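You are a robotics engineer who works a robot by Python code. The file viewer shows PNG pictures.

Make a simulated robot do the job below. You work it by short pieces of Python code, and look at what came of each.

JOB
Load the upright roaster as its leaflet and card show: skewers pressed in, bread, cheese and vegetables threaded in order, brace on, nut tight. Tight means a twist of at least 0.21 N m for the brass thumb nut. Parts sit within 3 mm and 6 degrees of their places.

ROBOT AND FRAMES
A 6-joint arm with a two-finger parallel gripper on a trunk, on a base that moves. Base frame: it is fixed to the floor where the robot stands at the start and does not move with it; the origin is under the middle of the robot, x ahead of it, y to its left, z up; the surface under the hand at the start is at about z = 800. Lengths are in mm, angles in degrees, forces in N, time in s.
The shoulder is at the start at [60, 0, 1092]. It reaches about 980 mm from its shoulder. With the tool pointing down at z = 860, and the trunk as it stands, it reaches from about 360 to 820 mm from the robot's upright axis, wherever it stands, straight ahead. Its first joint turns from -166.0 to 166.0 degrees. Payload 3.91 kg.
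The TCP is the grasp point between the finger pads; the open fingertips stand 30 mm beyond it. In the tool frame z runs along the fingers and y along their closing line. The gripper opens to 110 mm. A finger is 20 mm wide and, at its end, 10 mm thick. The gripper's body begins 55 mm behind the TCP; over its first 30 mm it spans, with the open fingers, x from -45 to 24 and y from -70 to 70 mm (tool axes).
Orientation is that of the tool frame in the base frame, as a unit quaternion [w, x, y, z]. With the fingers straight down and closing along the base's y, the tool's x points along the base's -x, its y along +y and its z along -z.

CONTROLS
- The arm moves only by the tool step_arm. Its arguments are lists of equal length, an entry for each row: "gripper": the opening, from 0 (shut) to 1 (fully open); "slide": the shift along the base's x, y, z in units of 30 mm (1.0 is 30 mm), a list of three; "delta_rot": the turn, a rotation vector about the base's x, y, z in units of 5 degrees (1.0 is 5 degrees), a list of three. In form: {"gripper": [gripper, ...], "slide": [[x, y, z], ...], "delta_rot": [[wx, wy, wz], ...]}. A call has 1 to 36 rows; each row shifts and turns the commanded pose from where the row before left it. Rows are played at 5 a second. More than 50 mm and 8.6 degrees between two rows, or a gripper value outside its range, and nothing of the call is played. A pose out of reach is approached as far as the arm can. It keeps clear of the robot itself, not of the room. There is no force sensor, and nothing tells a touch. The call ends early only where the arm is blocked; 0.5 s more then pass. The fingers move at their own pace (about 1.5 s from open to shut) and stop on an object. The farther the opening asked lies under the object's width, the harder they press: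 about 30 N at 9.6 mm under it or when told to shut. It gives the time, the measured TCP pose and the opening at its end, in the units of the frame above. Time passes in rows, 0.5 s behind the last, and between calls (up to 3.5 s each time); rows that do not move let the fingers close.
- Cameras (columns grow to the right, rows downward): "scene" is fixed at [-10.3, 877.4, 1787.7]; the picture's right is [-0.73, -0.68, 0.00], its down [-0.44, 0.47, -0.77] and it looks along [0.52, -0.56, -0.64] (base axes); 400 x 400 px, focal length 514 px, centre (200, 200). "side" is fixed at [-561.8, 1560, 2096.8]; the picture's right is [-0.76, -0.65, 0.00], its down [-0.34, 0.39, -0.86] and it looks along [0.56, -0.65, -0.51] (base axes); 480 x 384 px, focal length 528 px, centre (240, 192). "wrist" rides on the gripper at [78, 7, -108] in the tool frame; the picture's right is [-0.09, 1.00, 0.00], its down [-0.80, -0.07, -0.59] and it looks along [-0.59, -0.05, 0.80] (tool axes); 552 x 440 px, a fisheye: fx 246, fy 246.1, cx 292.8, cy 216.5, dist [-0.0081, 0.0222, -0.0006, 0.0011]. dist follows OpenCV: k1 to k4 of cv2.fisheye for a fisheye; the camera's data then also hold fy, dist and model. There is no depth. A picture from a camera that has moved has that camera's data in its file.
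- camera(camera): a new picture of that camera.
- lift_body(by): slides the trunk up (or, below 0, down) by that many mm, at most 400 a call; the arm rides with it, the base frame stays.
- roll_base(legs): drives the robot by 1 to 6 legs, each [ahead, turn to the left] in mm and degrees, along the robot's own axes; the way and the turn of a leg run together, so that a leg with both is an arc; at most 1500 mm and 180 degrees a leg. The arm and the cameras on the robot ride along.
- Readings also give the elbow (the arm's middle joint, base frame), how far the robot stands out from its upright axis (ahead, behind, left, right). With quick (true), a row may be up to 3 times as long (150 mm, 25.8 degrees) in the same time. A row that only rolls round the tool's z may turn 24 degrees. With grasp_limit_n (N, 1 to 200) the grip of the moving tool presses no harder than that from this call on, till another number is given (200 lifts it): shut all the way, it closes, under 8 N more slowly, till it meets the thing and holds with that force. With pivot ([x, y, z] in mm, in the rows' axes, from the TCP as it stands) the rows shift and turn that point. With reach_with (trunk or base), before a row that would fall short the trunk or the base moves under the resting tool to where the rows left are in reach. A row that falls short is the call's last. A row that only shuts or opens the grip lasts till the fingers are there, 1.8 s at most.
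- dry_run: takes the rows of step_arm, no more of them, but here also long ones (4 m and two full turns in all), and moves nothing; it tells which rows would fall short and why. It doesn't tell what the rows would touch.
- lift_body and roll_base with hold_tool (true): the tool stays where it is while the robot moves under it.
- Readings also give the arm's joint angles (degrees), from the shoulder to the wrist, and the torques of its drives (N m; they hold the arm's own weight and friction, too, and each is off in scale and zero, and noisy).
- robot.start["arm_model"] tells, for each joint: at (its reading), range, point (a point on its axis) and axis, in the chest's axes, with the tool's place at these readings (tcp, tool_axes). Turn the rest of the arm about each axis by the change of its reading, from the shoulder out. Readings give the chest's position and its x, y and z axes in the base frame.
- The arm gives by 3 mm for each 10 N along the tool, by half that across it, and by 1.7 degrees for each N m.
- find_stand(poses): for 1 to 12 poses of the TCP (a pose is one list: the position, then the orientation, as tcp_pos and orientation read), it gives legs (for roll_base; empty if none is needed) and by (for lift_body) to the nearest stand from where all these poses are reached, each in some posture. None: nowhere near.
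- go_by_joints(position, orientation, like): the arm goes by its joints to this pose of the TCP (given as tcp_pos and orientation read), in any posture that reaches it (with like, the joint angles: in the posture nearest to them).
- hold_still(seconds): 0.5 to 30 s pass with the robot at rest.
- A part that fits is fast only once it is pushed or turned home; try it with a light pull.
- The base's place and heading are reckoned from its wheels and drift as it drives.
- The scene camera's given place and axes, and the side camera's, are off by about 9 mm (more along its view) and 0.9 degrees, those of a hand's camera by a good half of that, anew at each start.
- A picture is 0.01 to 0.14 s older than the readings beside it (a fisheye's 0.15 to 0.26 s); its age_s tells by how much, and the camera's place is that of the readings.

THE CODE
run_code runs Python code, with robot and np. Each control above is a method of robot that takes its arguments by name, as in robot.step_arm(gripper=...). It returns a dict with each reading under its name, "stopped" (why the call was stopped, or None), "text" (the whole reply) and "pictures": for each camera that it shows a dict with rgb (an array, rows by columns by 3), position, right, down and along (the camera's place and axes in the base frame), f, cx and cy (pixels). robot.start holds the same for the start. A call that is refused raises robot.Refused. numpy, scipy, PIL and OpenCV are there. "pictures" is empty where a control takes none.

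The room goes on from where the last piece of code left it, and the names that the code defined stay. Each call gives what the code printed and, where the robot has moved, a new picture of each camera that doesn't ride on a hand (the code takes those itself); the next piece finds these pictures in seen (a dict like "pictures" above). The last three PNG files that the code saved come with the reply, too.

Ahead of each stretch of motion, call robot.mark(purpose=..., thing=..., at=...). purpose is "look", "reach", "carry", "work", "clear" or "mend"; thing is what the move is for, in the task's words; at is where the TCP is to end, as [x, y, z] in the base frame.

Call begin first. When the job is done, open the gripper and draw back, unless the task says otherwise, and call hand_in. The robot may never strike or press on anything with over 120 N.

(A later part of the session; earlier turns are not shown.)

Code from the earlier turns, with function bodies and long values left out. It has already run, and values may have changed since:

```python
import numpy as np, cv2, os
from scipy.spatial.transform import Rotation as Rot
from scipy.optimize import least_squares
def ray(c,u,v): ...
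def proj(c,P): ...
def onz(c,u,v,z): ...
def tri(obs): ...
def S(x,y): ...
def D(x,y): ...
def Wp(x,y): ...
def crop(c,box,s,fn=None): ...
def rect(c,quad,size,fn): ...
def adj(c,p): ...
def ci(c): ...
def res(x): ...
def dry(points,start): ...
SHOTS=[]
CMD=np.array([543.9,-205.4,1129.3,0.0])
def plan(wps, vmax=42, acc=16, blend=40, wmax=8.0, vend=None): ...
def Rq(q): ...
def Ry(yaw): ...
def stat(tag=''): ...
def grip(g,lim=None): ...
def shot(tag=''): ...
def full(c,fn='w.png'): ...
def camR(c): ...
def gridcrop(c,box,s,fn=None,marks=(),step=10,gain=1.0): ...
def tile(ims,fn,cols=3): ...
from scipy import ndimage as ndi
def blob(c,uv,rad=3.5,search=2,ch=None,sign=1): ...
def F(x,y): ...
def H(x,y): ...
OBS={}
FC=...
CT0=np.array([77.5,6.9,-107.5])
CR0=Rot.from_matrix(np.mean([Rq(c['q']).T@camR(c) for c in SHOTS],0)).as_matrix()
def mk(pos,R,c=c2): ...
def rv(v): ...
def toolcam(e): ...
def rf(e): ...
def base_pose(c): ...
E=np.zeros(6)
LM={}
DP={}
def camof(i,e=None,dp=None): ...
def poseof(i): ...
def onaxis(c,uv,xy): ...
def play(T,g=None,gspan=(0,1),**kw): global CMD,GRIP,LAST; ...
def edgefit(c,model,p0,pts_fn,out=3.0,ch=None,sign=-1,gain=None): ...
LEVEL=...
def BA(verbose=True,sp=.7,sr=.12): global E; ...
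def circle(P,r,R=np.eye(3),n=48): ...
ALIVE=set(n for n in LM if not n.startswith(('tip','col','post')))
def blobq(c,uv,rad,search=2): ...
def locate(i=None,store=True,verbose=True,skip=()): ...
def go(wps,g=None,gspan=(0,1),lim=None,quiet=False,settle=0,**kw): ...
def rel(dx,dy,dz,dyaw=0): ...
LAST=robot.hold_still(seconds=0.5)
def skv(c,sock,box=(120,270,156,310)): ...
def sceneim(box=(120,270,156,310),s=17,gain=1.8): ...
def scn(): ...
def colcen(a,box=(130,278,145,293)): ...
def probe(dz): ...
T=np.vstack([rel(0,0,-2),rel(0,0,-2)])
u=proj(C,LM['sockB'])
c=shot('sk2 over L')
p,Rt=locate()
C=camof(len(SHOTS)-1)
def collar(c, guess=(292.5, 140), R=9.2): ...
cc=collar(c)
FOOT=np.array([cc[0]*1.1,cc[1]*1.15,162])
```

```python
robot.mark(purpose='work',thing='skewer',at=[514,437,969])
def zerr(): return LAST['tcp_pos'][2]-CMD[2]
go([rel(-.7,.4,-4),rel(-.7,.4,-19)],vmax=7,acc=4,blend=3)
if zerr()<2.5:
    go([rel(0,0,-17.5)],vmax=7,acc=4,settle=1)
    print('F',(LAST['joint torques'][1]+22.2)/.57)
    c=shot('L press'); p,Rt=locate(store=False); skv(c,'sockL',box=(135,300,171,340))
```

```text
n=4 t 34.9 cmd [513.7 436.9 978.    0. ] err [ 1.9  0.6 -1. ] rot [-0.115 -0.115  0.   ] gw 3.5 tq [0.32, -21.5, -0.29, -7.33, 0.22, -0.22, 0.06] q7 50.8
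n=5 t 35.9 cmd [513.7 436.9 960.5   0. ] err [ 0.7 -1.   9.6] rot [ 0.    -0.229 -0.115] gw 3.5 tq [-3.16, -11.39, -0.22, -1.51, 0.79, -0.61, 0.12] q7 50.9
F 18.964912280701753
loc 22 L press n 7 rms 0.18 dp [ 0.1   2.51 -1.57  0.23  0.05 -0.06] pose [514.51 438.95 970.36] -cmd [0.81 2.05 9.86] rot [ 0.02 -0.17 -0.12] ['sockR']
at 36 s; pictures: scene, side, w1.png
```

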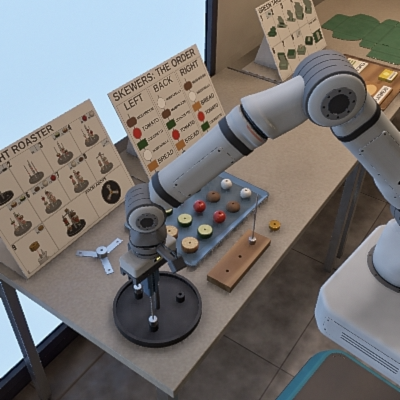

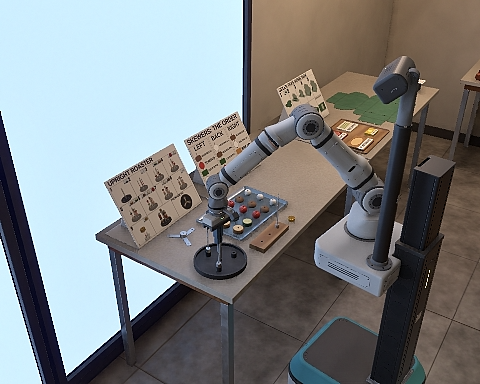

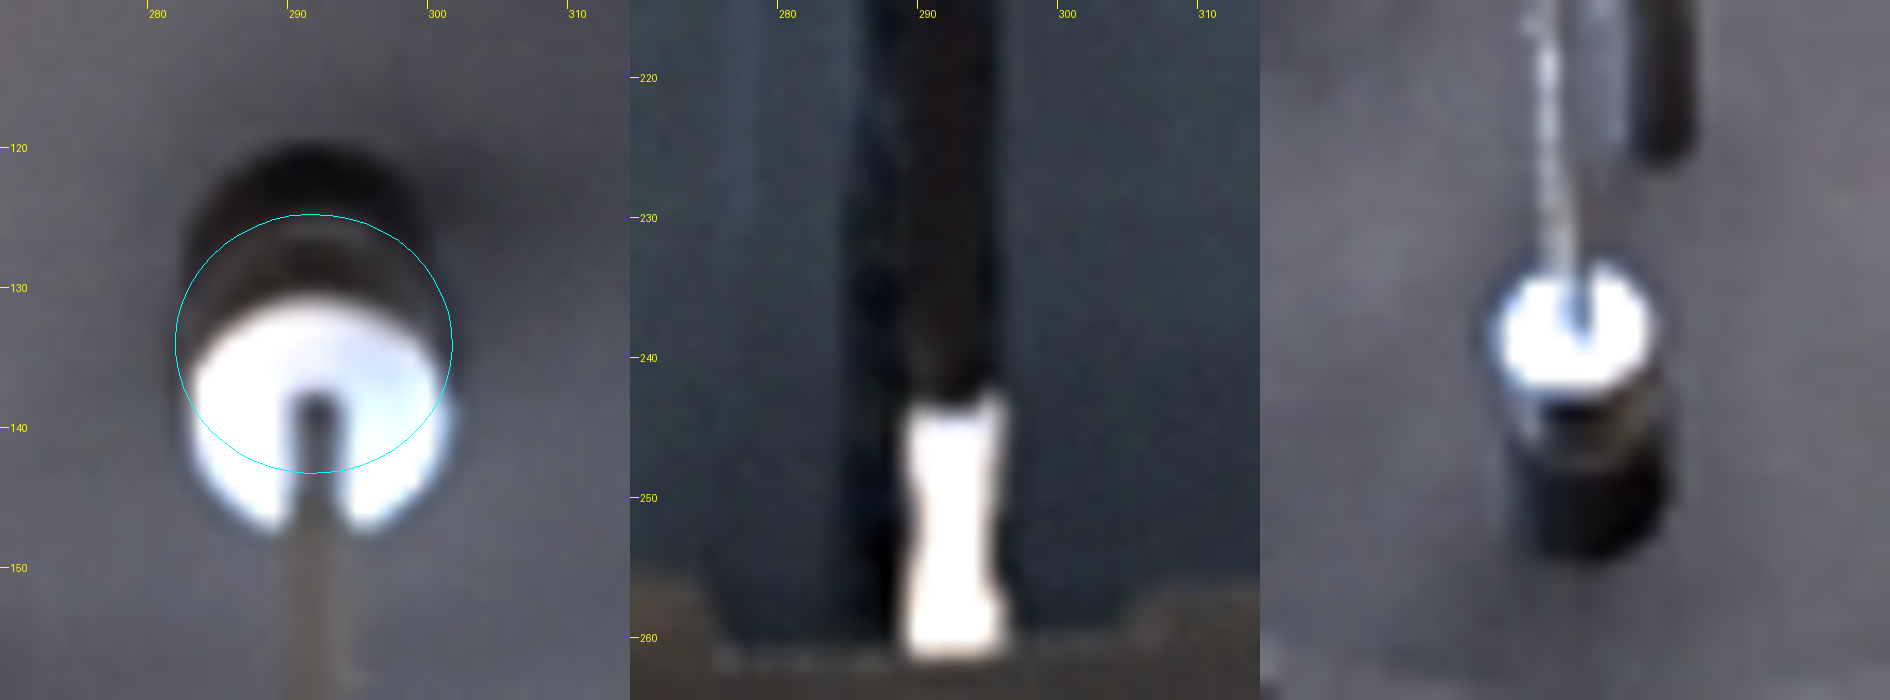

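```python
boxL=(146,311,161,326); print(colcen(scn(),boxL))
go([rel(0,0,11.0)],vmax=5,acc=3)
t=LAST['joint torques']; print('F2',(t[1]+22)/.57,'F4',(t[3]+7.3)/.33,colcen(scn(),boxL))
```

```text
[152.318 318.677]
n=4 t 36.9 cmd [513.7 436.9 971.5   0. ] err [ 0.6 -1.  -1.4] rot [-0.115 -0.229  0.   ] gw 3.5 tq [-2.94, -23.55, -0.34, -7.38, 0.81, 0.33, 0.1] q7 50.9
F2 -2.7192982456140364 F4 -0.24242424242424263 [152.35  318.662]
at 37 s; pictures: scene, side
```

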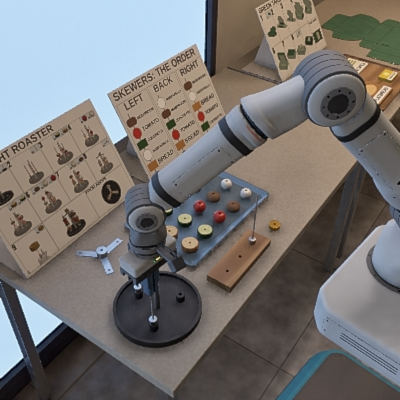

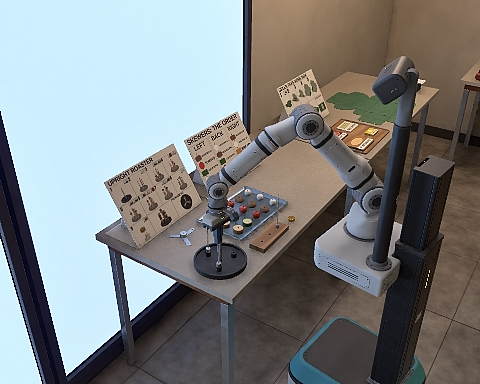

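```python
go([rel(.7,-.6,.6)],vmax=5,acc=3)
t=LAST['joint torques']; print('F2',(t[1]+22)/.57,'F4',(t[3]+7.3)/.33,colcen(scn(),boxL))
```

```text
n=1 t 37.2 cmd [514.4 436.3 972.1   0. ] err [ 0.  -0.4 -2. ] rot [-0.115 -0.115  0.   ] gw 3.5 tq [-0.81, -23.5, -0.23, -8.09, 0.48, 0.1, 0.07] q7 50.9
F2 -2.6315789473684212 F4 -2.393939393939394 [152.315 318.642]
at 37 s; pictures: scene, side
```

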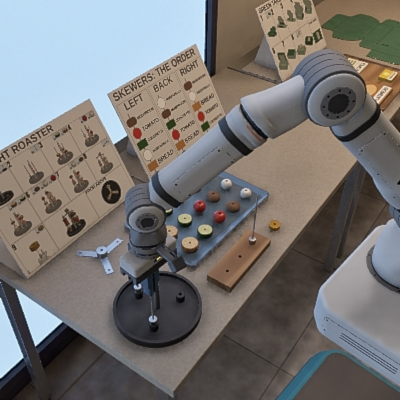

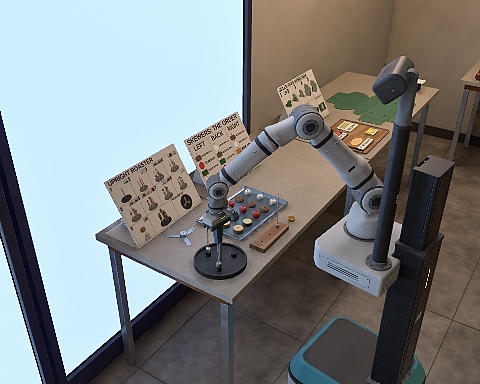

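```python
ALIVE.discard('sockL')
robot.mark(purpose='clear',thing='skewer',at=[514,436,1035])
T=np.vstack([rel(0,0,-1.5),rel(0,0,-1.5)]); play(T,[26,26])
robot.mark(purpose='reach',thing='skewer',at=[511,82,964])
go([[514.4,436.3,1045,0],[513.5,82.2,1045,0],[513.5,82.2,964,0]],blend=[25,35],vmax=44,acc=14,settle=1)
c=shot('at sk1'); p,Rt=locate(); C=camof(len(SHOTS)-1)
d=LM['col1']-p; print(d,collar(c))
gridcrop(c,(255,115,335,265),8,'w1.png',gain=1.3,marks=[proj(C,LM['col1']),proj(C,LM['tip1'])]); full(c,'w2.png')
```

```text
n=15 t 41.2 cmd [513.5  82.2 964.    0. ] err [ 0.9 -2.8 -0.1] rot [-0.115  0.115  0.   ] gw 26.0 tq [0.51, -13.84, 0.26, -5.35, -0.06, 0.09, 0.15] q7 12.7
loc 23 at sk1 n 5 rms 0.16 dp [ 0.68  0.52 -1.09  0.05  0.01  0.01] pose [514.65  80.61 964.63] -cmd [ 1.15 -1.59  0.63] rot [-0.17  0.24  0.01] ['sockR']
[  -3.279    1.334 -131.817] [1.702 0.851 8.696]
at 41 s; pictures: scene, side, w1.png, w2.png
```

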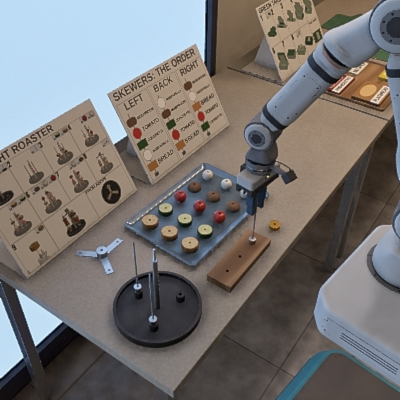

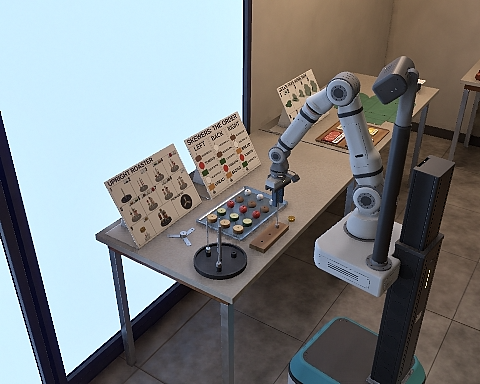

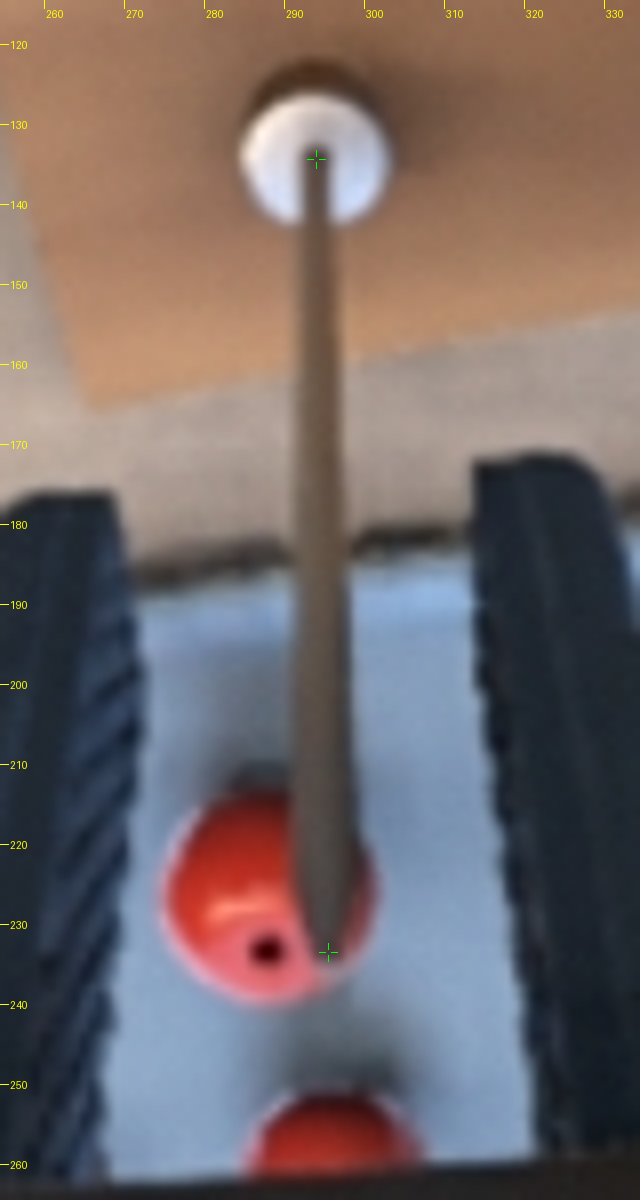

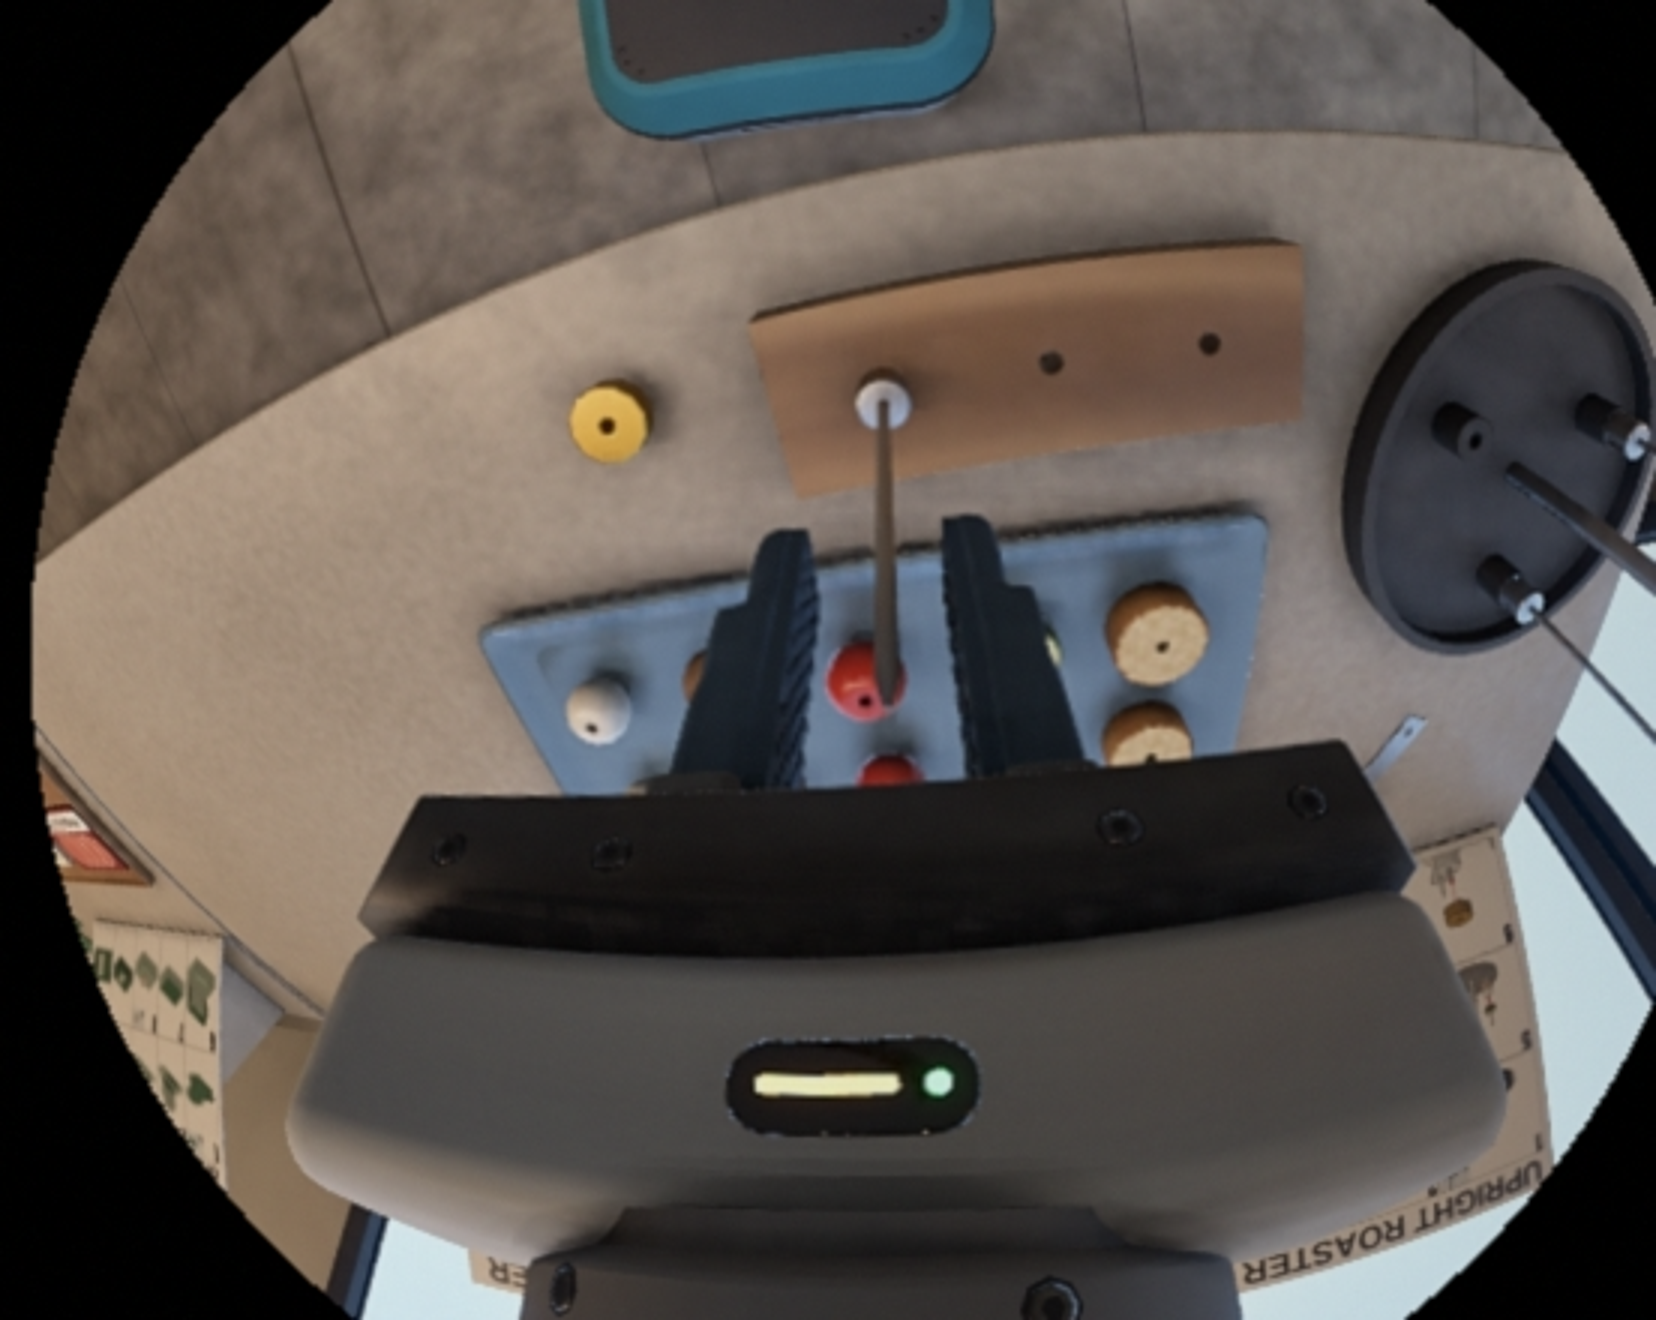

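```python
for n,uv,P in (('hole3',F(1210,344),None),('hole2',F(1051,363),None)): OBS[(23,n)]=blob(SHOTS[23],uv,rad=6)
OBS[(21,'hole3')]=blob(SHOTS[21],F(370,425),rad=4); OBS[(21,'hole2')]=blob(SHOTS[21],F(293,462),rad=3.5); OBS[(7,'hole3')]=blob(SHOTS[7],F(405,199),rad=4)
T=np.vstack([rel(-1.5,1.2,0)]*4); play(T,[0]*4); stat()
robot.mark(purpose='carry',thing='skewer',at=[529,337,995])
go([[512,83.4,1012,0],[528,325,1012,0],[529,336.5,996,0]],blend=[22,12],vmax=40,acc=12,settle=2)
c=shot('sk1 over R'); p,Rt=locate(); C=camof(len(SHOTS)-1)
cc=collar(c,guess=(292.3,136)); print(cc); FOOT=np.array([cc[0]*1.1,cc[1]*1.15,162.5]); print('d',LM['sockR']-(p+Rt@FOOT))
gridcrop(c,(260,105,325,160),14,'w1.png',gain=1.6,marks=[proj(C,circle(LM['sockR'],10.5))]); full(c,'w2.png')
```

```text
t 42.1 cmd [512.   83.4 964.    0. ] err [ 0.5 -1.2  1. ] rot [-0.229  0.115  0.   ] gw 3.5 tq [0.1, -12.74, 0.05, -5.22, 0.03, -0.02, 0.11] q7 13.3
n=13 t 45.1 cmd [529.  336.5 996.    0. ] err [-2.1 -0.2 -1.3] rot [-0.115  0.115  0.   ] gw 3.5 tq [0.39, -18.66, -0.13, -6.7, -0.07, 0.1, 0.07] q7 42.2
loc 24 sk1 over R n 9 rms 0.18 dp [-0.83  0.06 -0.77  0.13  0.07 -0.06] pose [525.86 338.5  995.53] -cmd [-3.14  2.   -0.47] rot [-0.05  0.24  0.  ] []
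[ 0.95  -0.446  8.901]
d [ 4.795  0.105 -9.391]
at 45 s; pictures: scene, side, w1.png, w2.png
```

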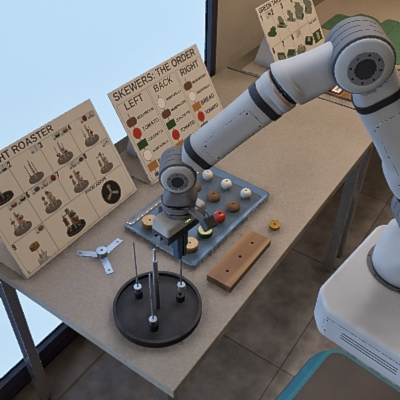

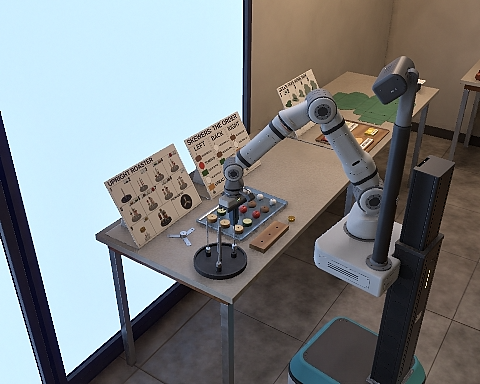

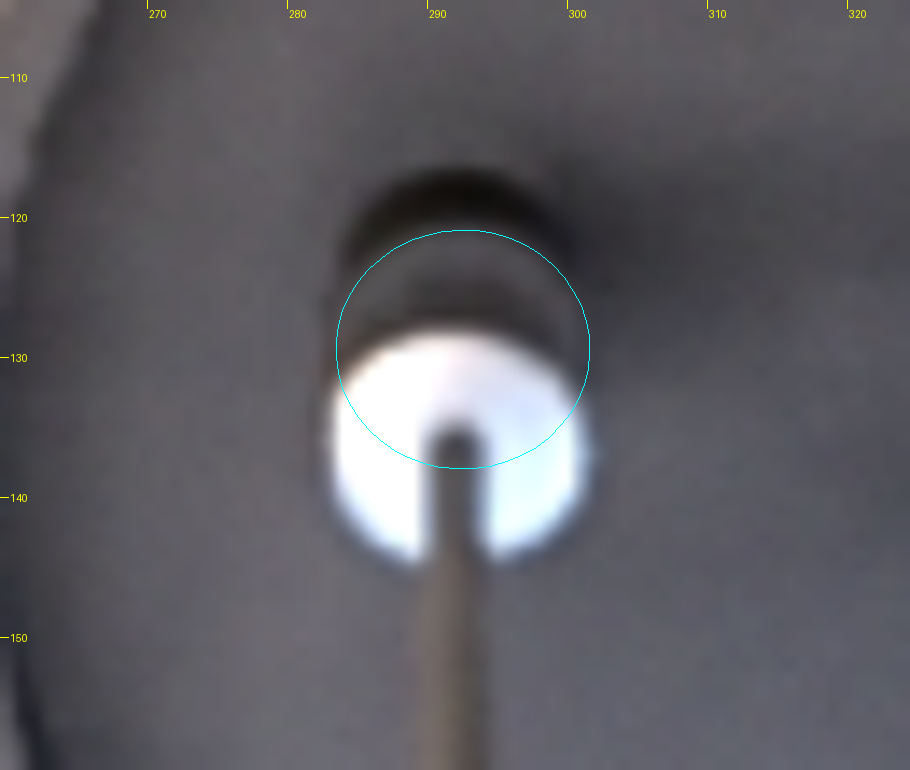

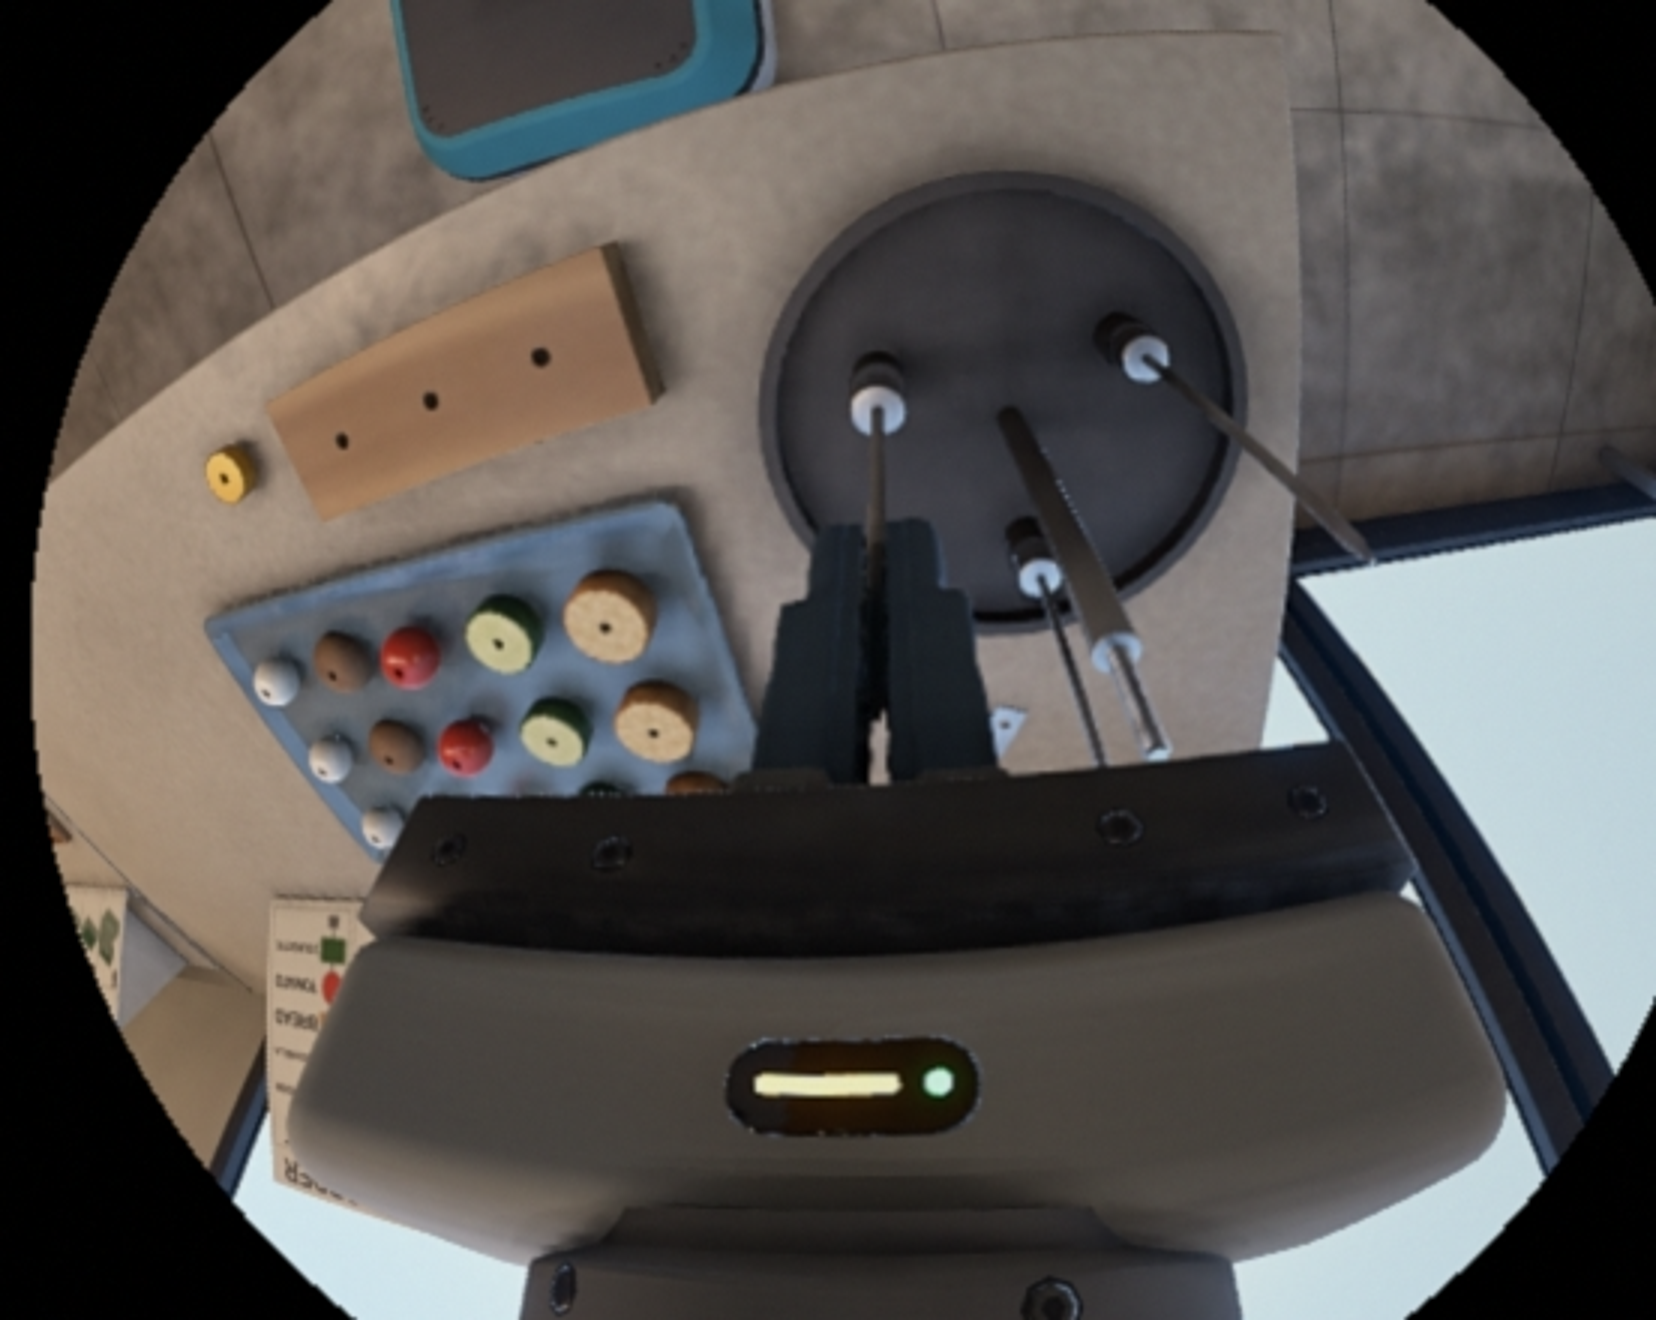

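```python
c24=SHOTS[24]
for n,uv,r_ in (('hole3',F(540,357),4.5),('hole2',F(430,401),4),('hole1',F(342,441),3.5)): OBS[(24,n)]=blob(c24,uv,rad=r_)
go([rel(4.4,-.1,-4)],vmax=6,acc=4,settle=2)
c=shot('sk1 mouth R'); p,Rt=locate(); C=camof(len(SHOTS)-1)
print('d',LM['sockR']-(p+Rt@FOOT))
gridcrop(c,(260,105,325,160),14,'w1.png',gain=1.6,marks=[proj(C,circle(LM['sockR'],10.5))])
```

```text
n=5 t 46.2 cmd [533.4 336.4 992.    0. ] err [-0.9 -1.7 -0.4] rot [-0.115  0.115  0.   ] gw 3.5 tq [0.6, -19.26, 0.03, -6.88, 0.02, 0.07, 0.03] q7 41.6
loc 25 sk1 mouth R n 9 rms 0.17 dp [-0.86  1.44 -2.2   0.27  0.11  0.09] pose [531.79 336.64 991.71] -cmd [-1.61  0.24 -0.29] rot [0.01 0.35 0.01] []
d [-0.809  1.808 -5.58 ]
at 46 s; pictures: scene, side, w1.png
```

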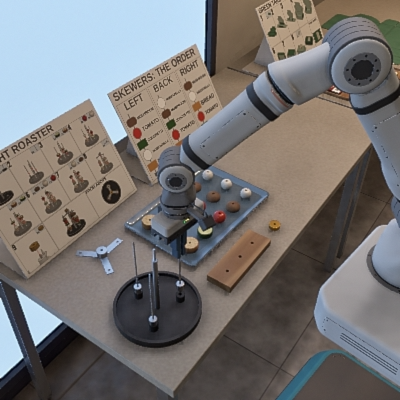

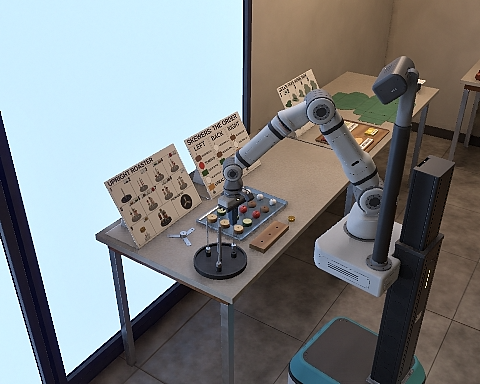

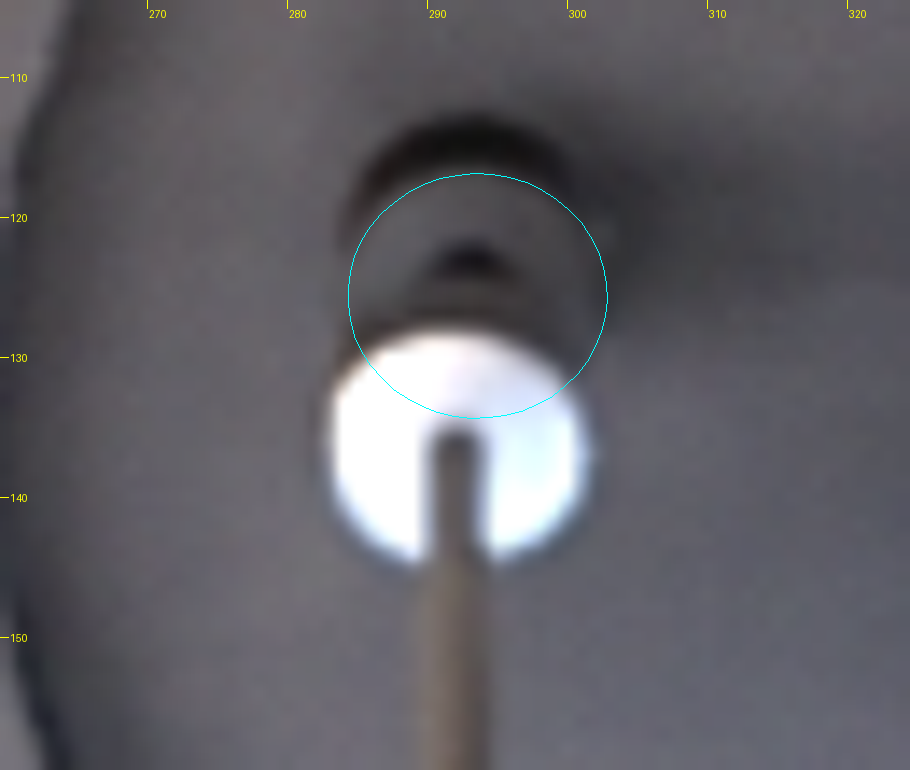

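```python
robot.mark(purpose='work',thing='skewer',at=[531,338,969])
go([rel(-.7,1.2,-1.5),rel(-.7,1.2,-13)],vmax=5,acc=3,blend=1.5)
if zerr()<2.5:
    go([rel(0,0,-17.5)],vmax=7,acc=4,settle=1)
    print('F',(LAST['joint torques'][1]+19.1)/.5)
    c=shot('R press'); p,Rt=locate(store=False); skv(c,'sockR',box=(162,272,198,312))
```

```text
n=4 t 47.3 cmd [532.7 337.6 979.    0. ] err [-0.5 -1.5  0.3] rot [0.    0.458 0.115] gw 3.5 tq [1.82, -19.32, 0.03, -6.73, -0.28, -0.16, 0.1] q7 41.2
n=5 t 48.4 cmd [532.7 337.6 961.5   0. ] err [-2.3 -1.2  8.6] rot [-0.115  0.     0.115] gw 3.4 tq [0.19, -8.88, -0.06, -3.19, -0.02, -1.62, 0.16] q7 41.8
F 20.44
loc 26 R press n 7 rms 0.21 dp [-1.36  1.39 -0.98  0.13  0.14  0.04] pose [530.71 338.06 970.72] -cmd [-1.99  0.46  9.22] rot [0.   0.15 0.05] []
at 48 s; pictures: scene, side, w1.png
```

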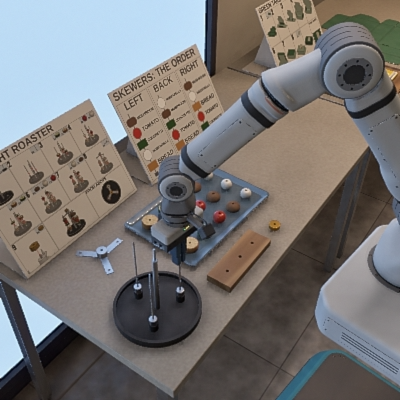

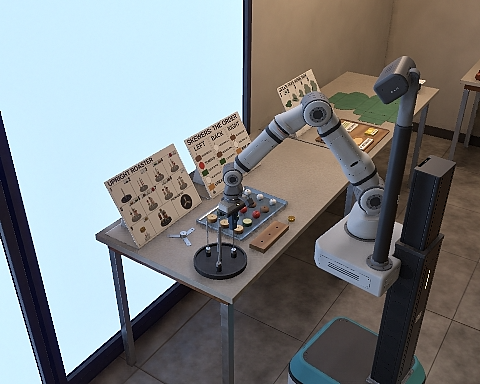

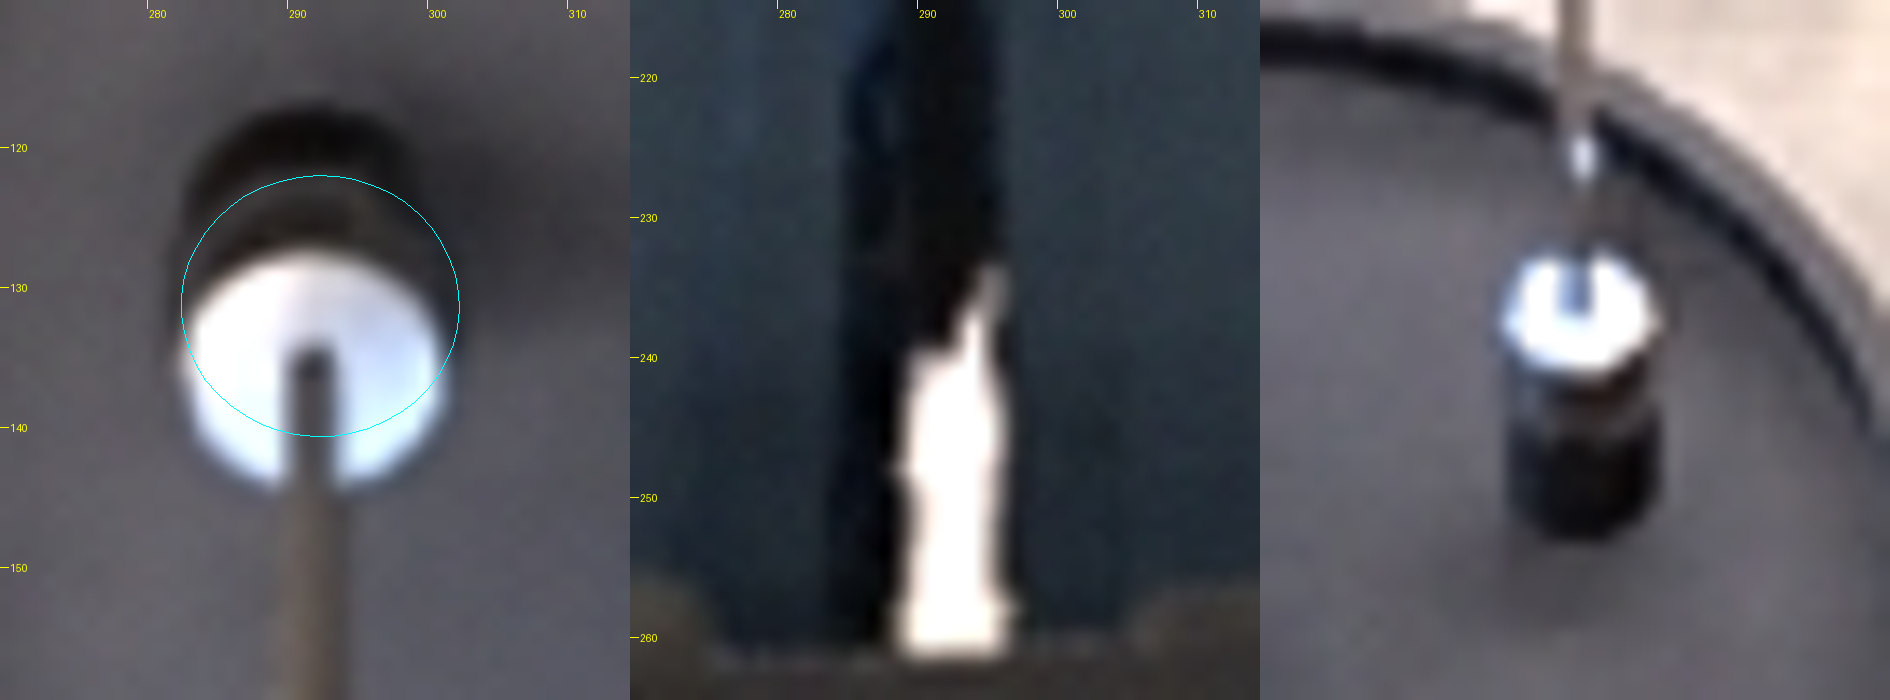

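```python
boxR=(173,283,188,298); print(colcen(scn(),boxR))
go([rel(-.4,-.3,10.6)],vmax=5,acc=3)
t=LAST['joint torques']; print('F2',(t[1]+19.1)/.5,'F4',(t[3]+6.8)/.31,colcen(scn(),boxR))
```

```text
[179.795 289.613]
n=4 t 49.4 cmd [532.3 337.3 972.1   0. ] err [-1.8 -0.9 -2.1] rot [-0.115  0.     0.115] gw 3.7 tq [0.55, -22.59, -0.09, -10.35, 0.06, -1.09, 0.12] q7 41.9
F2 -6.979999999999997 F4 -11.451612903225806 [179.734 289.637]
at 49 s; pictures: scene, side
```

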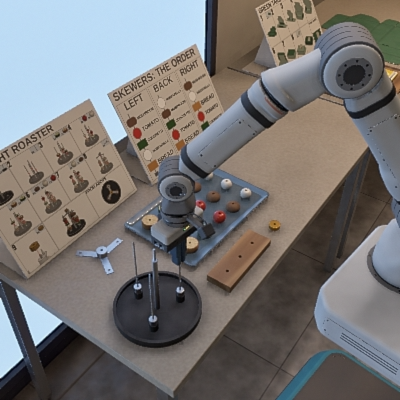

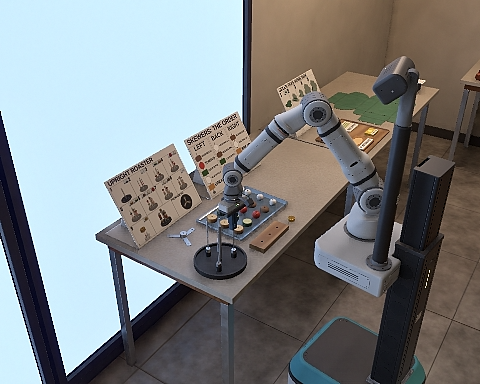

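```python
ALIVE.discard('sockR')
LAG={1,2,3,7,10,11,12,18,19}
def base_pose(c):
    Rc=Rot.from_matrix(camR(c)@CR0.T); Rr=Rot.from_matrix(Rq(c['q']))
    Rt=Rot.concatenate([Rc,Rr]).mean().as_matrix()
    return .5*(np.array(c['position'])-Rc.as_matrix()@CT0)+.5*c['tcp'],Rt
import inspect
def BA(verbose=True,sp=.9,sr=.1):
    global E
    from collections import Counter
    cnt=Counter(n for i,n in OBS); ns=[n for n in cnt if cnt[n]>1]; ids=sorted({i for i,n in OBS if n in ns})
    for n in ns:
        if n not in LM: LM[n]=tri([(camof(i),*OBS[(i,m)]) for i,m in OBS if m==n])[0]
    per={i:[n for j,n in OBS if j==i and n in ns] for i in ids}
    idx={i:[ns.index(n) for n in per[i]] for i in ids}; uv={i:np.array([OBS[(i,n)] for n in per[i]]) for i in ids}
    sg={i:np.array([.5 if n.startswith(('tip','col','post')) else .2 for n in per[i]])[:,None] for i in ids}
    FP=np.array([p for p,u in FC],float); FU=np.array([u for p,u in FC])+.2
    k0=8+6*len(ids); BP={i:base_pose(SHOTS[i]) for i in ids}
    lev=[[ns.index(n) for n in g] for g in LEVEL]; so=lev[5]; pt=[ns.index('posttop'),ns.index('postsh')]
    vert=[(ns.index(a),ns.index(b)) for a,b in VERT if a in ns and b in ns]
    def fshot(x,a,i):
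        e=x[:6]; L=x[k0:].reshape(-1,3); dp=x[8+6*a:14+6*a]; p,Rt=BP[i]; Rt=rv(dp[3:])@Rt
        C=mk(p+dp[:3]+Rt@(CT0+e[:3]),Rt@rv(e[3:])@CR0); k=4 if i in LAG else 1
        return np.r_[((proj(C,L[idx[i]])-uv[i])/sg[i]).ravel(),dp[:3]/sp/k,dp[3:]/sr/k**.5]
    def frest(x):
        e=x[:6]; L=x[k0:].reshape(-1,3); r=[]
        Q=FP.copy(); Q[:,0]*=1+x[6]/10; Q[:,1]+=np.sign(Q[:,1])*x[7]
        r.append(((proj(toolcam(e),Q)-FU)/.4).ravel()); r.append(e[:3]/3); r.append(e[3:]/.35); r.append(x[6:8]/.6)
        for g in lev: r.append((L[g,2]-L[g,2].mean())/.25)
        r.append((L[pt,:2]-L[so,:2].mean(0)).ravel()/.2)
        for a,b in vert: r.append((L[a,:2]-L[b,:2])/.25)
        return np.concatenate(r)
    def f(x): return np.concatenate([fshot(x,a,i) for a,i in enumerate(ids)]+[frest(x)])
    def jac(x):
        Js=[]
        for a,i in list(enumerate(ids))+[(None,None)]:
            fn=(lambda y:fshot(y,a,i)) if a is not None else frest
            cols=list(range(6))+list(range(8+6*a,14+6*a))+[k0+3*j+k for j in idx[i] for k in range(3)] if a is not None else list(range(8))+list(range(k0,len(x)))
            r0=fn(x); J=np.zeros((len(r0),len(x)))
            for k in cols:
                y=x.copy(); y[k]+=1e-4; J[:,k]=(fn(y)-r0)/1e-4
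            Js.append(J)
        return np.vstack(Js)
    x0=np.concatenate([E,[0,0]]+[DP.get(i,np.zeros(6)) for i in ids]+[LM[n] for n in ns])
    s=least_squares(f,x0,jac=jac,loss='soft_l1',f_scale=2.0,max_nfev=25); x=s.x; E=x[:6].copy()
    for a,i in enumerate(ids): DP[i]=x[8+6*a:14+6*a].copy()
    for a,n in enumerate(ns): LM[n]=x[k0+3*a:k0+3*a+3].copy()
    C=np.sqrt(np.diag(np.linalg.inv(s.jac.T@s.jac)))
    print('E',E,'sd',C[:6],'fing',x[6:8],'rms',np.sqrt(np.mean(s.fun**2)))
    if verbose:
        for i in ids[-verbose:] if verbose>1 else ids:
            p,Rt=poseof(i); rr=proj(camof(i),np.array([LM[n] for n in per[i]]))-uv[i]
            print(i,SHOTS[i]['tag'],'dp',DP[i].round(2),'pose-cmd',(p-SHOTS[i]['cmd'][:3]).round(2),Rot.from_matrix(Rt@Ry(SHOTS[i]['cmd'][3]).T).as_rotvec(degrees=True).round(2),'rms %.2f'%np.sqrt(np.mean(rr**2)),[n for n,q_ in zip(per[i],rr) if np.abs(q_).max()>.7])
        print('; '.join('%s %s'%(n,LM[n].round(1)) for n in ns))
VERT=[('tip1','col1'),('tip2','col2'),('tip3','col3'),('hole3','col3'),('hole2','col2'),('hole1','col1'),('colL','sockL'),('colB','sockB'),('colR','sockR'),('tipL','sockL'),('tipB','sockB'),('tipR','sockR')]
for i in (8,9,10,12): 
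    for k in [k for k in OBS if k[0]==i]: OBS.pop(k)
for (i,n),uv in {(24,'postsh'):F(1116,652),(24,'posttop'):F(1157,750),(21,'postsh'):F(706,712),(24,'colL'):F(1145,358),(24,'colB'):F(1040,576),(24,'tipL'):F(1371,558),(23,'colB'):F(1527,607),(23,'colL'):F(1635,441),(21,'col1'):F(215,507),(23,'col1'):(293.9,134.3),(23,'tip1'):(295.3,234.2),(20,'col2'):(293.1,140),(20,'tip2'):(294.0,246.5),(20,'colB'):(479.0,211.7)}.items(): OBS[(i,n)]=np.array(uv)+(.2 if uv[0]*3%1>.4 and i in(21,24) else 0)
OBS[(25,'hole1')]=blob(SHOTS[25],OBS[(24,'hole1')]+[1,-3],rad=3.5,search=3)
BA()
ims=[]
for i,n,r_,h in ((24,'bread1',22,18),(24,'cour1',20,16),(24,'tom1',15,29),(24,'mush1',19,18),(24,'moz1',13,25),(24,'nut',15,12),(23,'bread1',22,18),(1,'mush1',19,18),(23,'moz1',13,25),(23,'nut',15,12),(7,'mush1',19,18),(3,'mush1',19,18)):
    C=camof(i); uv=proj(C,LM[n]-[0,0,h/2]); m=[proj(C,circle(LM[n]-[0,0,z],r_)) for z in ((0,h) if n[:3] in('bre','cou','nut') else (h/2,))]
    ims.append(gridcrop(SHOTS[i],(uv[0]-22,uv[1]-22,uv[0]+22,uv[1]+22),9,gain=1.3,marks=m))
tile(ims,'w1.png',4)
```

```text
E [ 0.589  0.047  1.089 -0.027 -0.175  0.089] sd [0.472 0.235 0.748 0.065 0.081 0.085] fing [-0.496  0.712] rms 0.44570340055875735
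0 afterroll dp [-0.02  0.07 -0.37  0.   -0.01 -0.  ] pose-cmd [ 0.18  0.23 -0.1 ] [-0.09  0.07  0.01] rms 0.07 []
1 way1 dp [ 0.58 -0.98 -0.22 -0.02  0.03  0.05] pose-cmd [-0.66 -2.06 -1.67] [-0.4  -0.01  0.02] rms 0.10 []
3 above sk3 rest dp [ 1.16 -0.1   0.54 -0.15  0.04 -0.01] pose-cmd [-1.2  -0.43 -1.71] [-0.14  0.13 -0.  ] rms 0.14 []
7 sk3 over B dp [ 0.08 -2.13  2.79 -0.08 -0.03 -0.01] pose-cmd [ 2.1  -1.26  3.07] [-0.18  0.12 -0.01] rms 0.17 []
11 sk3 mouth B2 dp [ 0.29  0.48 -0.25  0.04  0.01  0.01] pose-cmd [ 0.17  0.86 -1.43] [-0.11  0.21 -0.01] rms 0.06 []
13 sk3 mouth B3 rest dp [-0.42 -0.01  0.15  0.04  0.   -0.07] pose-cmd [ 0.25  1.21 -0.13] [-0.12  0.13 -0.03] rms 0.08 []
20 at sk2 dp [-0.16 -0.54 -0.49  0.01  0.03  0.03] pose-cmd [-3.04 -1.08  0.1 ] [-0.08 -0.09  0.01] rms 0.11 []
21 sk2 over L dp [ 0.13  0.66  0.73 -0.02 -0.04  0.01] pose-cmd [ 0.91 -0.17  0.49] [-0.18 -0.09 -0.02] rms 0.12 []
23 at sk1 dp [ 0.68  0.24  0.45  0.02 -0.03  0.02] pose-cmd [ 1.37 -2.21  1.26] [-0.14  0.15  0.02] rms 0.14 []
24 sk1 over R dp [-0.1  -0.55  0.27 -0.01 -0.   -0.05] pose-cmd [-2.31  0.32 -0.23] [-0.16  0.14 -0.01] rms 0.13 []
25 sk1 mouth R dp [-0.21  0.3  -0.99  0.03  0.01  0.01] pose-cmd [-1.04 -1.15 -0.24] [-0.15  0.19 -0.03] rms 0.06 []
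nut [512.8 -23.5 814. ]; moz1 [649.7 -68.8 829.1]; moz2 [719.5 -63.4 828.9]; moz3 [788.9 -58.4 829.1]; mush1 [644.6  -2.9 823.4]; tom1 [639.3  62.9 833.6]; tom2 [709.3  68.1 833.4]; cour1 [634.5 128.8 821.3]; cour2 [704.5 134.  821.3]; cour3 [774.5 139.2 821.3]; bread1 [629.6 194.5 823.3]; bread2 [699.4 199.8 823.2]; bread3 [769.4 204.9 823.3]; mush2 [714.3   2.5 823.5]; mush3 [784.5   7.4 823.4]; tom3 [779.   73.5 833.4]; sockR [529.3 336.4 826.3]; sockL [517.1 436.3 826.4]; sockB [609.3 397.  826.4]; tip3 [496.8 200.8 987.1]; col3 [496.8 200.8 835.2]; col2 [504.1 141.3 834.9]; col1 [511.3  81.6 834.6]; tip2 [504.  141.4 985.8]; tip1 [511.3  81.7 985.2]; posttop [ 551.9  389.9 1003. ]; postsh [551.9 390.  969.8]; hole3 [496.8 200.7 820.2]; hole2 [504.1 141.4 820.3]; hole1 [511.2  81.6 820.2]; colL [517.1 436.3 840.5]; colB [609.3 397.  840.9]
at 49 s; pictures: w1.png
```

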